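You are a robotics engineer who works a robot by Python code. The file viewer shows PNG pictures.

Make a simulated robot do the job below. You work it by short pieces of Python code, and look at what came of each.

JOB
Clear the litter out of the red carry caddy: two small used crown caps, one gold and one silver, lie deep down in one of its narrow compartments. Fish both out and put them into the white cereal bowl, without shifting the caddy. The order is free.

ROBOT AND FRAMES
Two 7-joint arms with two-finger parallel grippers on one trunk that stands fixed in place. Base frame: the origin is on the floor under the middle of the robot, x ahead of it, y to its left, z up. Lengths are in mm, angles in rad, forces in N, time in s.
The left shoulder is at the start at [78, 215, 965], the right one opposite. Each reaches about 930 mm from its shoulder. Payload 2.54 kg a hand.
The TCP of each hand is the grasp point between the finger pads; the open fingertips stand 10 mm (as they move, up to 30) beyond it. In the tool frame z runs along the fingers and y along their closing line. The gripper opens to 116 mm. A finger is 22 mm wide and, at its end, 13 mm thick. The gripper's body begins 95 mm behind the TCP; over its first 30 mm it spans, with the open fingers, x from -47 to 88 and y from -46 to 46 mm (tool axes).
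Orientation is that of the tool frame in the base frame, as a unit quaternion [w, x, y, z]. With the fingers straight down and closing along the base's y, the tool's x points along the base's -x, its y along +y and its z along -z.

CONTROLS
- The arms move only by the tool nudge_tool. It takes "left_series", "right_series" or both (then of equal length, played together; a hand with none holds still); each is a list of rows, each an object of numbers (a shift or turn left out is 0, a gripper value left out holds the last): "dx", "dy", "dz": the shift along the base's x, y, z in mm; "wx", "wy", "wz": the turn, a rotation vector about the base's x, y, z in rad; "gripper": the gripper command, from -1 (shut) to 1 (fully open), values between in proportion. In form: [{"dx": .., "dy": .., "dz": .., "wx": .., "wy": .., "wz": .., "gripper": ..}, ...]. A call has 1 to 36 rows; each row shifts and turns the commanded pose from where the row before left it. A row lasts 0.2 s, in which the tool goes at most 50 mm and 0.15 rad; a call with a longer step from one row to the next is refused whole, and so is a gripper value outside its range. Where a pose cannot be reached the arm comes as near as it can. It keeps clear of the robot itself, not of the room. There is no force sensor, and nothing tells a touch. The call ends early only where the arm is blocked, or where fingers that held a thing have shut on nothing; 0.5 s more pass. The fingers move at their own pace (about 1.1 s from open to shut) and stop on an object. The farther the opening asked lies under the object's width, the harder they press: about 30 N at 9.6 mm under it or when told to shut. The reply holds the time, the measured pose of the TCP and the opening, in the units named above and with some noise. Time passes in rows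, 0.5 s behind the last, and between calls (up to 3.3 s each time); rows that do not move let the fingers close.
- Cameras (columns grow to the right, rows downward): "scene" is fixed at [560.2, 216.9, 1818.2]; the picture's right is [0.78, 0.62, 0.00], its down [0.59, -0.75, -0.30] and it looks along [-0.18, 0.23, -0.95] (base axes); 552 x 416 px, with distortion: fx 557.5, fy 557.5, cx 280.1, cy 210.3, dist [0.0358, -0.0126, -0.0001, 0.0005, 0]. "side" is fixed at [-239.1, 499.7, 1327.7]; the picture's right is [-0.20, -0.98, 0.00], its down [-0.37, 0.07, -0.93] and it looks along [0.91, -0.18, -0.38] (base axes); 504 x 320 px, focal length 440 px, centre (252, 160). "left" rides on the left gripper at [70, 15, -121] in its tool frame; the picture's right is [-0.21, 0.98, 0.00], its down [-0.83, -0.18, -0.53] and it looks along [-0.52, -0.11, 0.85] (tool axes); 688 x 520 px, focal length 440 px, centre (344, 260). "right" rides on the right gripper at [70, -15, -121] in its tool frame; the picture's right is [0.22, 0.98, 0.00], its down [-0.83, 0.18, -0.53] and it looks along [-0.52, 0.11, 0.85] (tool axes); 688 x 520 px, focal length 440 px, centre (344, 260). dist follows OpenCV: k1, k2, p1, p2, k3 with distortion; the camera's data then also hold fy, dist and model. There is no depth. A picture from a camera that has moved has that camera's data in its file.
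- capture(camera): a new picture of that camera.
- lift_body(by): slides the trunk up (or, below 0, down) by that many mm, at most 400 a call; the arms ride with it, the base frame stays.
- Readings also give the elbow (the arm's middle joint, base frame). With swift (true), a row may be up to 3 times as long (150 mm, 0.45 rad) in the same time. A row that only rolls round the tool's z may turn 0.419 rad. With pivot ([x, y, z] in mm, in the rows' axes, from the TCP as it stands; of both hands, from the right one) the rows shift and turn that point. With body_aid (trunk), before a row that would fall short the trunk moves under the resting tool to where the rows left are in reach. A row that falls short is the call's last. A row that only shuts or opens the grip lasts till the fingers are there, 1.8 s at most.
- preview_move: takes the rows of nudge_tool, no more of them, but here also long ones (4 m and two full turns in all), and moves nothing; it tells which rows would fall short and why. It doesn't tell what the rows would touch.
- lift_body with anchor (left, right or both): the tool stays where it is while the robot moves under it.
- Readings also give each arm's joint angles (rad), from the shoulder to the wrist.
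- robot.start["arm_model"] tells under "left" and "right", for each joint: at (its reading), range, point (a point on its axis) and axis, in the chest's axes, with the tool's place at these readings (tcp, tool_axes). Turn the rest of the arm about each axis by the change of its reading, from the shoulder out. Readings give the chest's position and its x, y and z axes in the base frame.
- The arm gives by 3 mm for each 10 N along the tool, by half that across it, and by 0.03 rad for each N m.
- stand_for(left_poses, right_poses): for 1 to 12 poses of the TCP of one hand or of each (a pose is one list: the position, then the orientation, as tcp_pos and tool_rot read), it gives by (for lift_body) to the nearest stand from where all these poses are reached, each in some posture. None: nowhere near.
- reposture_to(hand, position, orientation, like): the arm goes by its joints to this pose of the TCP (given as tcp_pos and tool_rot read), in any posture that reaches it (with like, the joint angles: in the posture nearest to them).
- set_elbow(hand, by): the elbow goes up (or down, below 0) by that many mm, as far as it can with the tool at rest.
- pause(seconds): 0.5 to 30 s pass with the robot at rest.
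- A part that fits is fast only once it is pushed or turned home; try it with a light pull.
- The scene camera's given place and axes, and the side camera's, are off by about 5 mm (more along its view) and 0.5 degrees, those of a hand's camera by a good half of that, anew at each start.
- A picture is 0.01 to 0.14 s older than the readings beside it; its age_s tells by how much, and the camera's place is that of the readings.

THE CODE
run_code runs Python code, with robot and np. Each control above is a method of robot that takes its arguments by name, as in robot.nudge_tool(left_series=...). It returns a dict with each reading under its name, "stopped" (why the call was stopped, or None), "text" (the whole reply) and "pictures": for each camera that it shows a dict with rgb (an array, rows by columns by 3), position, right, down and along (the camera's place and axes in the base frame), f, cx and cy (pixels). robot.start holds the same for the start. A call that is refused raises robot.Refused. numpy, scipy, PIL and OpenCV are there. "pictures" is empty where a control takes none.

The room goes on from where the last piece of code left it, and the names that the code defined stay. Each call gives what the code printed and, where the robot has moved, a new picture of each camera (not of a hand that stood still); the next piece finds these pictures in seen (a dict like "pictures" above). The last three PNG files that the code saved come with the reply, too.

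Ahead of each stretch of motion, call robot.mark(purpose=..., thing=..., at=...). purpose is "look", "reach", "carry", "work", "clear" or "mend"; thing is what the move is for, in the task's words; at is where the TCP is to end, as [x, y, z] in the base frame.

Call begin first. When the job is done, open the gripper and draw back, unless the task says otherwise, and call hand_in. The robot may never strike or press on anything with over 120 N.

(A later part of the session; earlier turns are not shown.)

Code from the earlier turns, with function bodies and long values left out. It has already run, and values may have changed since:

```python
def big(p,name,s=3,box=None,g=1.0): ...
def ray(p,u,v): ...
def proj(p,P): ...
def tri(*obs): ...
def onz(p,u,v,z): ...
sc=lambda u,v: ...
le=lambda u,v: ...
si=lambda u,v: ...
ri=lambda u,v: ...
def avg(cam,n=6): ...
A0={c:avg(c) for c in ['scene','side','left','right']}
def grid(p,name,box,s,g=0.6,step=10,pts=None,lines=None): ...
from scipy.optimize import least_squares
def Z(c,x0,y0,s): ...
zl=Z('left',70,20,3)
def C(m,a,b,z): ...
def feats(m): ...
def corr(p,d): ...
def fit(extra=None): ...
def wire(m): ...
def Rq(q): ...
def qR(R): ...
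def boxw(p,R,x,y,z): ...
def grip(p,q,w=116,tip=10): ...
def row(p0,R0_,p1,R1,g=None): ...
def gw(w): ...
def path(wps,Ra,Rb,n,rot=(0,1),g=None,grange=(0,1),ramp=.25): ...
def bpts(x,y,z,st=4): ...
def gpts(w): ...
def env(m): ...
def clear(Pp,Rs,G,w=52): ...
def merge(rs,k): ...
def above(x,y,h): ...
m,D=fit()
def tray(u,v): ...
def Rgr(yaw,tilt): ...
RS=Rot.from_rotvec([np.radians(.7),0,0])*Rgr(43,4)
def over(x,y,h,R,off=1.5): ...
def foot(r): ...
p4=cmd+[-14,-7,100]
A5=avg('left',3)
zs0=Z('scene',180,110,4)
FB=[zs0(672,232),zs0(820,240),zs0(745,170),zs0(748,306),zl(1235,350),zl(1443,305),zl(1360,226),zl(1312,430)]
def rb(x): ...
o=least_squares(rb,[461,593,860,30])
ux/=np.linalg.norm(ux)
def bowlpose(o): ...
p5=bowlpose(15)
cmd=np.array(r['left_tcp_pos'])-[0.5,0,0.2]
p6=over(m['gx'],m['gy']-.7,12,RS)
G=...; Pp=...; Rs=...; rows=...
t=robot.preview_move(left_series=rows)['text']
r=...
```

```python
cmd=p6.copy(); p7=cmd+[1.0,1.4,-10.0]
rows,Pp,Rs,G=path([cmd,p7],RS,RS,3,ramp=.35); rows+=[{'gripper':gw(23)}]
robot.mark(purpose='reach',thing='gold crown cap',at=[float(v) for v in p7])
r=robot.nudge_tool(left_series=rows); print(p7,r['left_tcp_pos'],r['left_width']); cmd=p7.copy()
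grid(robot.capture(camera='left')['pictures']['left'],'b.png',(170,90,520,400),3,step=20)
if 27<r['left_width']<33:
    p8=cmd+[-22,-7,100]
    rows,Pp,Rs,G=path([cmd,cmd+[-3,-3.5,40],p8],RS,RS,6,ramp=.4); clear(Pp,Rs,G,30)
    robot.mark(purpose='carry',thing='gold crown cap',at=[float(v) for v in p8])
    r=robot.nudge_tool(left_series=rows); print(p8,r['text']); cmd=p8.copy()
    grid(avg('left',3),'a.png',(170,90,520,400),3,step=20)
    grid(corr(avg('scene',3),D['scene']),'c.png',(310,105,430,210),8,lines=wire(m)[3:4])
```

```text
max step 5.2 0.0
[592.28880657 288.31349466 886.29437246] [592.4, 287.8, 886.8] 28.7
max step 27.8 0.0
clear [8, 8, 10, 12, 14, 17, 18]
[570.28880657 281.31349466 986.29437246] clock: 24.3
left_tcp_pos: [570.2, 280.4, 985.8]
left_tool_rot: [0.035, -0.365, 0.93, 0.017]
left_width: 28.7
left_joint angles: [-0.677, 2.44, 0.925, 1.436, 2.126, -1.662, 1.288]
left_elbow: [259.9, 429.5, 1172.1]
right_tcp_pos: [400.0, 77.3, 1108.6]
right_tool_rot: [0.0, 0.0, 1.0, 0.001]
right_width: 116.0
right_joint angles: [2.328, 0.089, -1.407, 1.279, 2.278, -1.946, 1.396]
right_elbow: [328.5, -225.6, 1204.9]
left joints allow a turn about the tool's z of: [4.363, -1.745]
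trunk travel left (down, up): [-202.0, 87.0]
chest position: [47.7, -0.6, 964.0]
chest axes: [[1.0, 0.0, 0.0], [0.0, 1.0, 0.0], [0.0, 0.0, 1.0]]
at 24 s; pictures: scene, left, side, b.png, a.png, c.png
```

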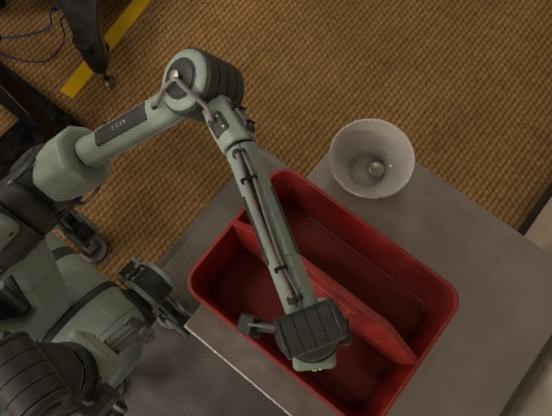

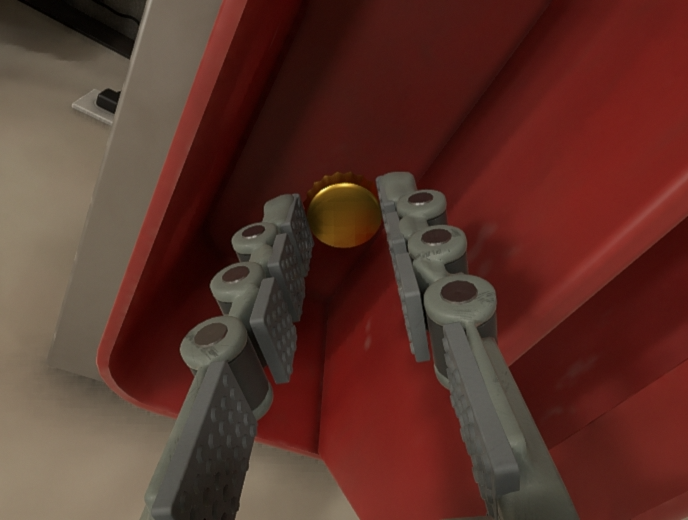

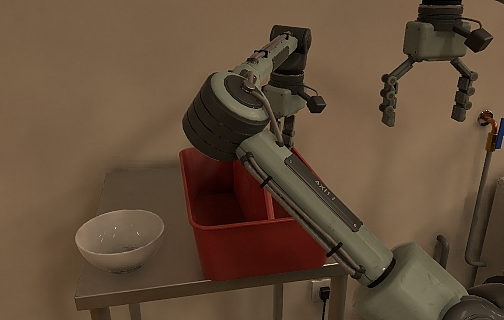

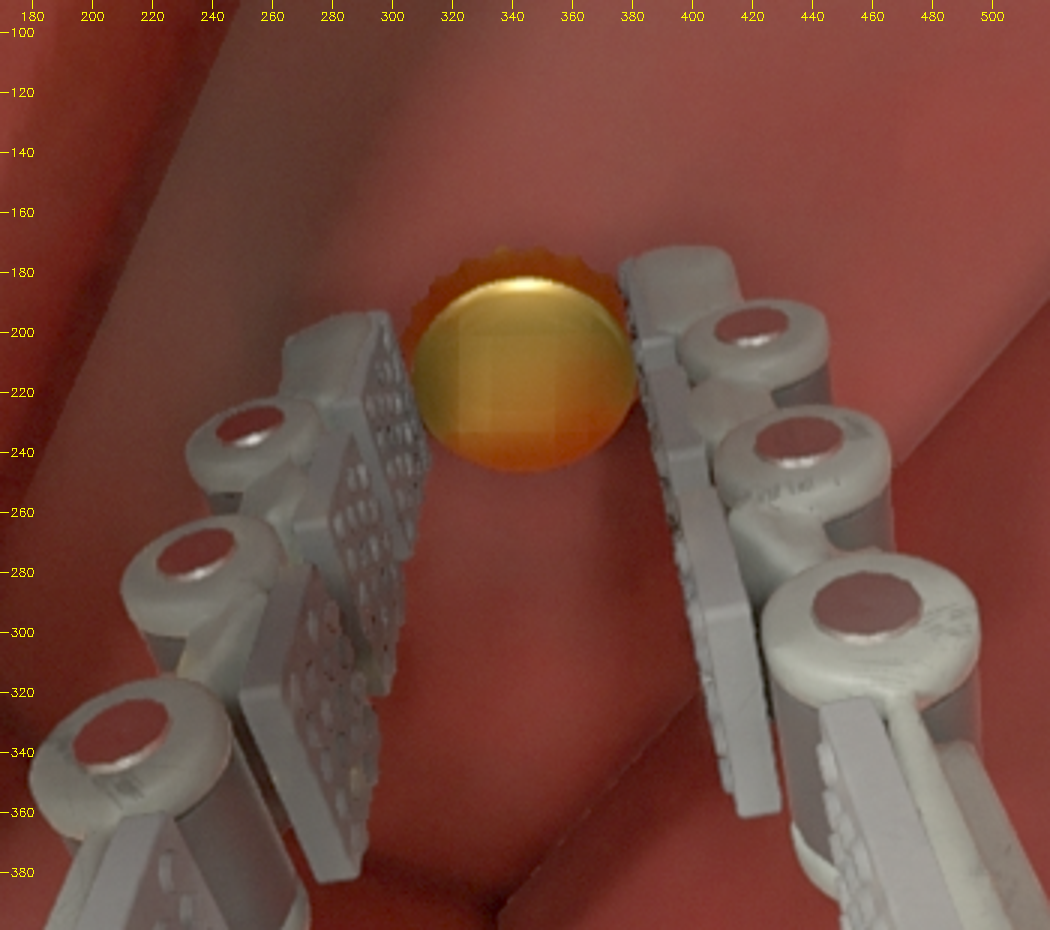

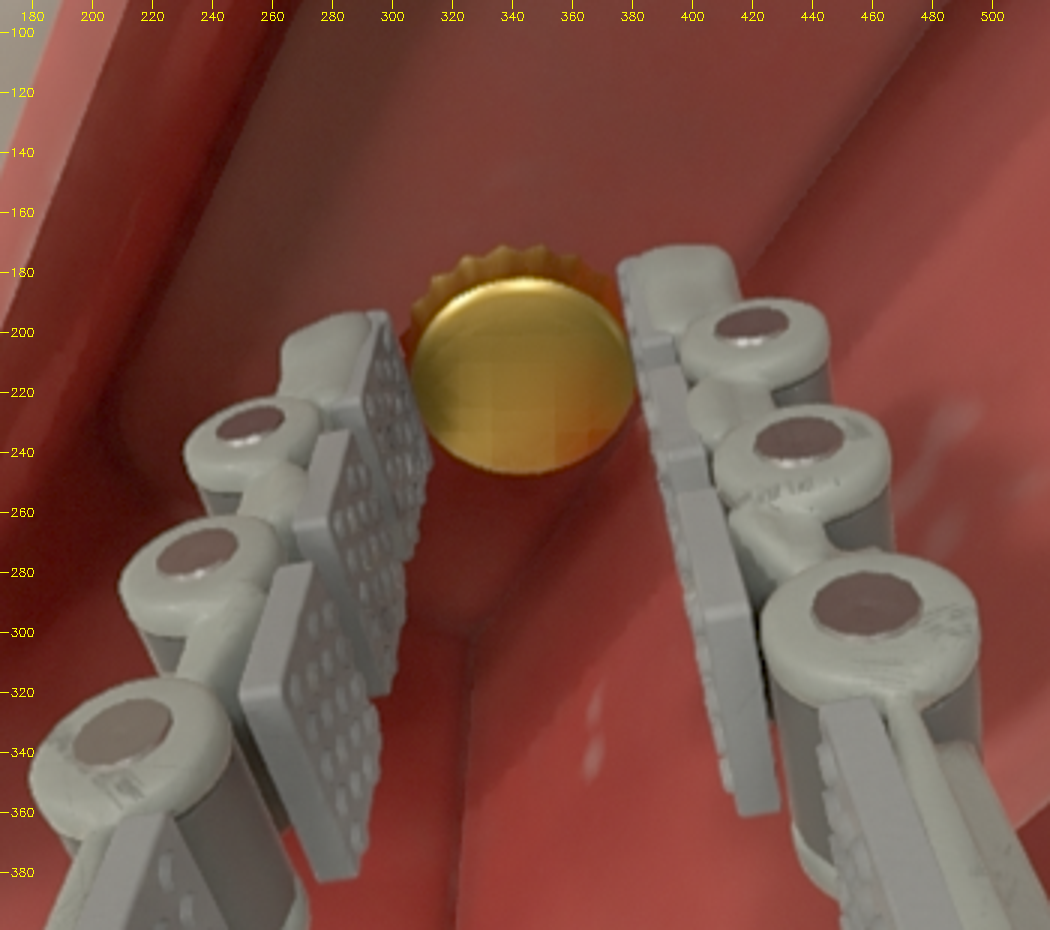

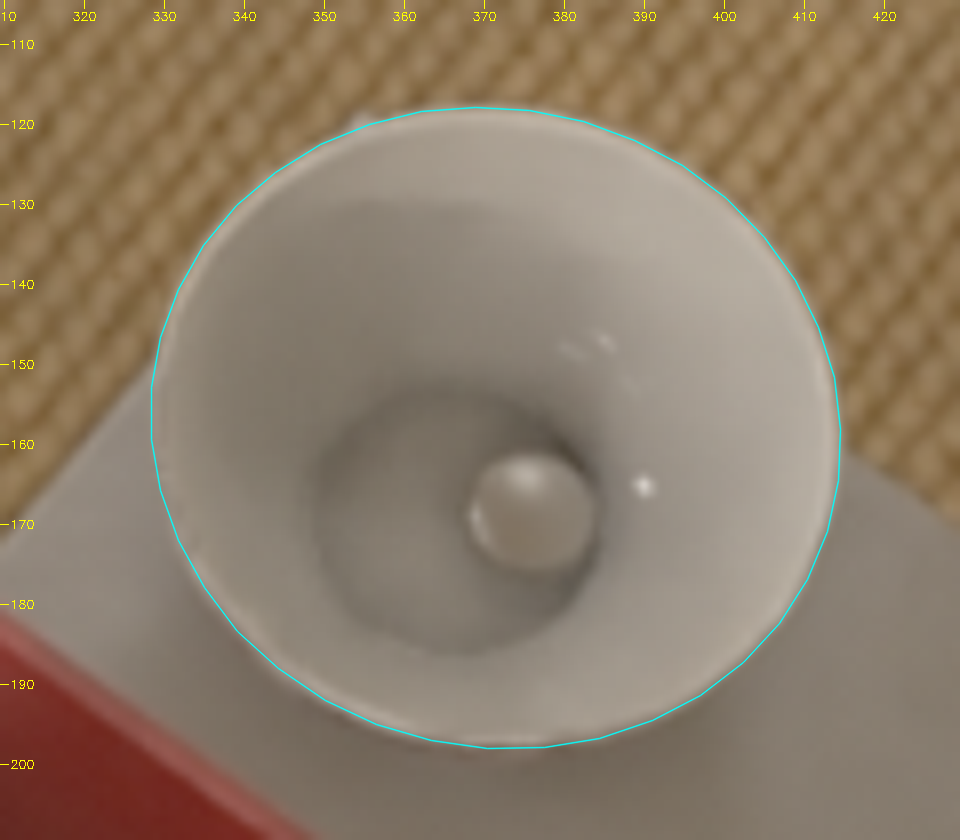

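```python
p9=bowlpose(-17.5); p9[2]=901
rows,Pp,Rs,G=path([cmd,(528,285,1068),(502,310,1108),(484,350,1119),(465,440,1100),(450,542,1028),(447,574,955),p9],RS,RS,18); clear(Pp,Rs,G,30)
t=robot.preview_move(left_series=rows)['text']; print(t)
if t.startswith('every'):
    robot.mark(purpose='carry',thing='gold crown cap',at=[float(v) for v in p9])
    r=robot.nudge_tool(left_series=rows); print(p9,r['text']); cmd=p9.copy()
```

```text
max step 40.7 0.0
clear [18, 19, 21, 21, 19, 18, 18, 26, 22, 46, 74, 66, 46, 44, 27, 16, 12, 3, 0]
every row is in reach
[447.16290734 579.28078476 901.        ] clock: 28.2
left_tcp_pos: [447.5, 580.1, 902.6]
left_tool_rot: [0.035, -0.365, 0.93, 0.017]
left_width: 28.7
left_joint angles: [-0.019, 1.895, 0.162, 1.51, 1.833, -1.672, 0.735]
left_elbow: [98.9, 545.6, 1080.0]
right_tcp_pos: [400.0, 77.3, 1108.6]
right_tool_rot: [0.0, 0.0, 1.0, 0.001]
right_width: 116.0
right_joint angles: [2.327, 0.089, -1.407, 1.283, 2.278, -1.944, 1.396]
right_elbow: [331.2, -228.5, 1208.2]
left joints allow a turn about the tool's z of: [3.665, -2.618]
trunk travel left (down, up): [-202.0, 87.0]
chest position: [49.4, 0.5, 964.1]
chest axes: [[1.0, 0.0, 0.0001], [0.0, 1.0, -0.0001], [-0.0001, 0.0001, 1.0]]
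at 28 s; pictures: scene, left, side
```

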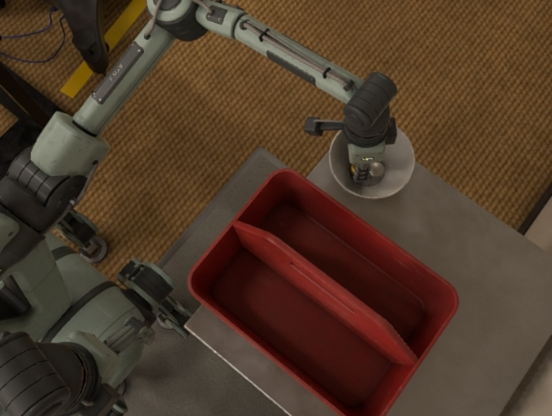

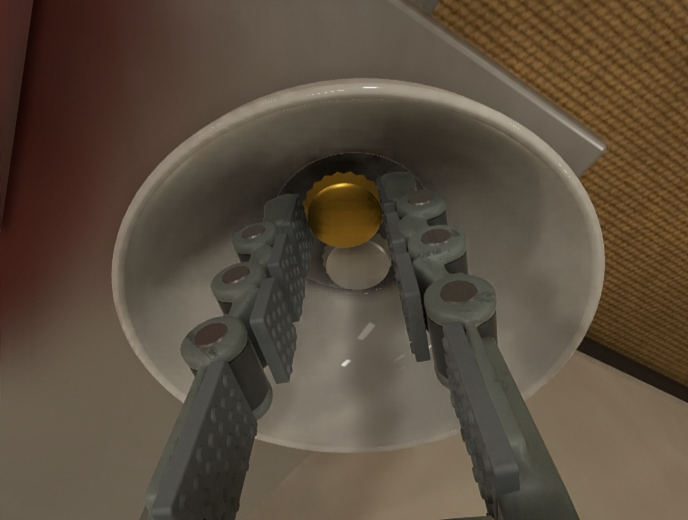

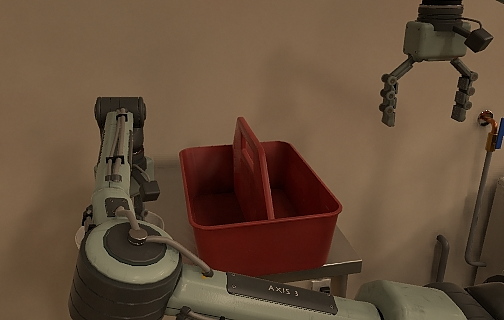

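```python
p10=np.array([420,590,1065.])
rows,Pp,Rs,G=path([cmd,cmd+[2,3,70],p10],RS,RS,8,g=(gw(37),1),grange=(.5,.9),ramp=.35); clear(Pp,Rs,G)
rows=[{'gripper':gw(37)}]+rows
t=robot.preview_move(left_series=rows)['text']; print(t)
if t.startswith('every'):
    robot.mark(purpose='clear',thing='gold crown cap',at=[float(v) for v in p10])
    r=robot.nudge_tool(left_series=rows); print(r['text'])
    grid(corr(avg('scene',4),D['scene']),'a.png',(180,110,470,416),4,lines=wire(m)[1:4])
```

```text
max step 32.6 0.0
clear [0, 2, 12, 25, 42, 64, 73, 78, 81]
every row is in reach
clock: 31.0
left_tcp_pos: [420.6, 591.1, 1066.5]
left_tool_rot: [0.035, -0.364, 0.931, 0.016]
left_width: 115.7
left_joint angles: [-0.026, 2.199, 0.204, 1.185, 2.079, -1.864, 0.522]
left_elbow: [103.1, 495.6, 1172.5]
right_tcp_pos: [400.0, 77.2, 1108.7]
right_tool_rot: [0.0, 0.0, 1.0, 0.001]
right_width: 116.0
right_joint angles: [2.327, 0.089, -1.407, 1.281, 2.278, -1.946, 1.396]
right_elbow: [329.8, -224.6, 1209.2]
left joints allow a turn about the tool's z of: [3.491, -2.618]
trunk travel left (down, up): [-202.0, 87.0]
chest position: [49.4, 0.4, 963.7]
chest axes: [[1.0, 0.0, 0.0001], [0.0, 1.0, 0.0], [-0.0001, 0.0, 1.0]]
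at 31 s; pictures: scene, left, side, a.png
```

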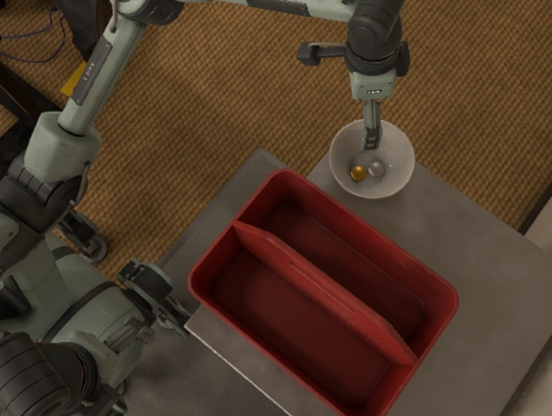

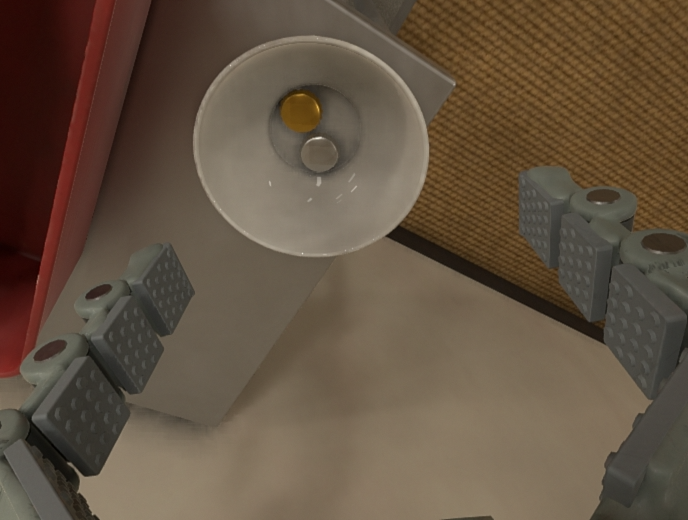

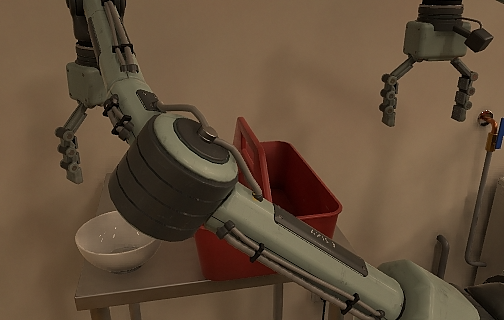

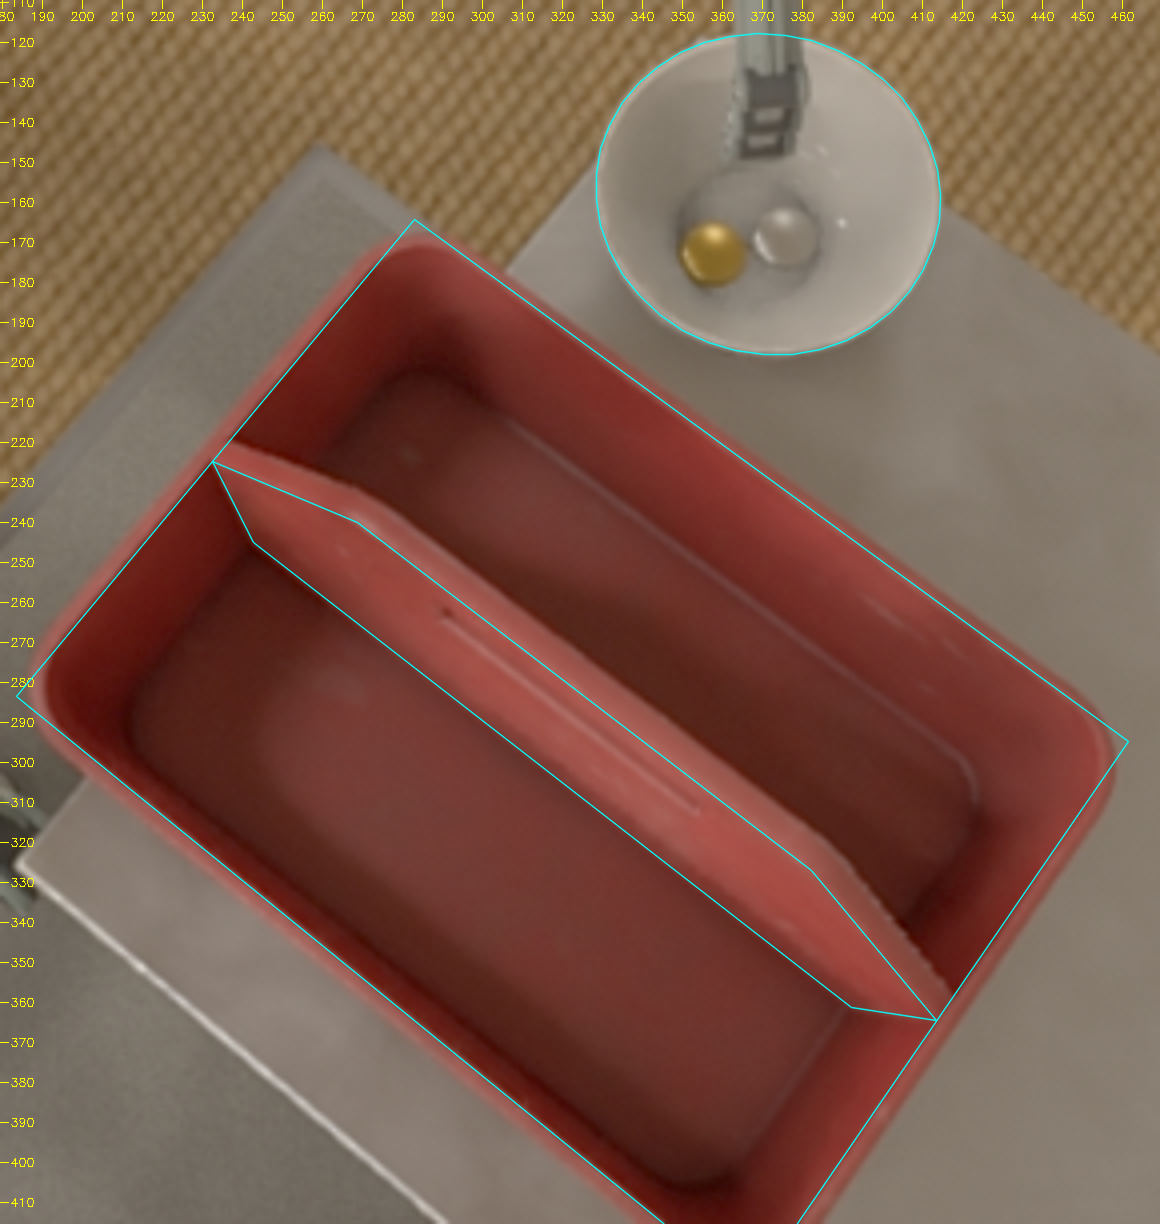

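Request:
hand_in()

```text
Handed in.
```

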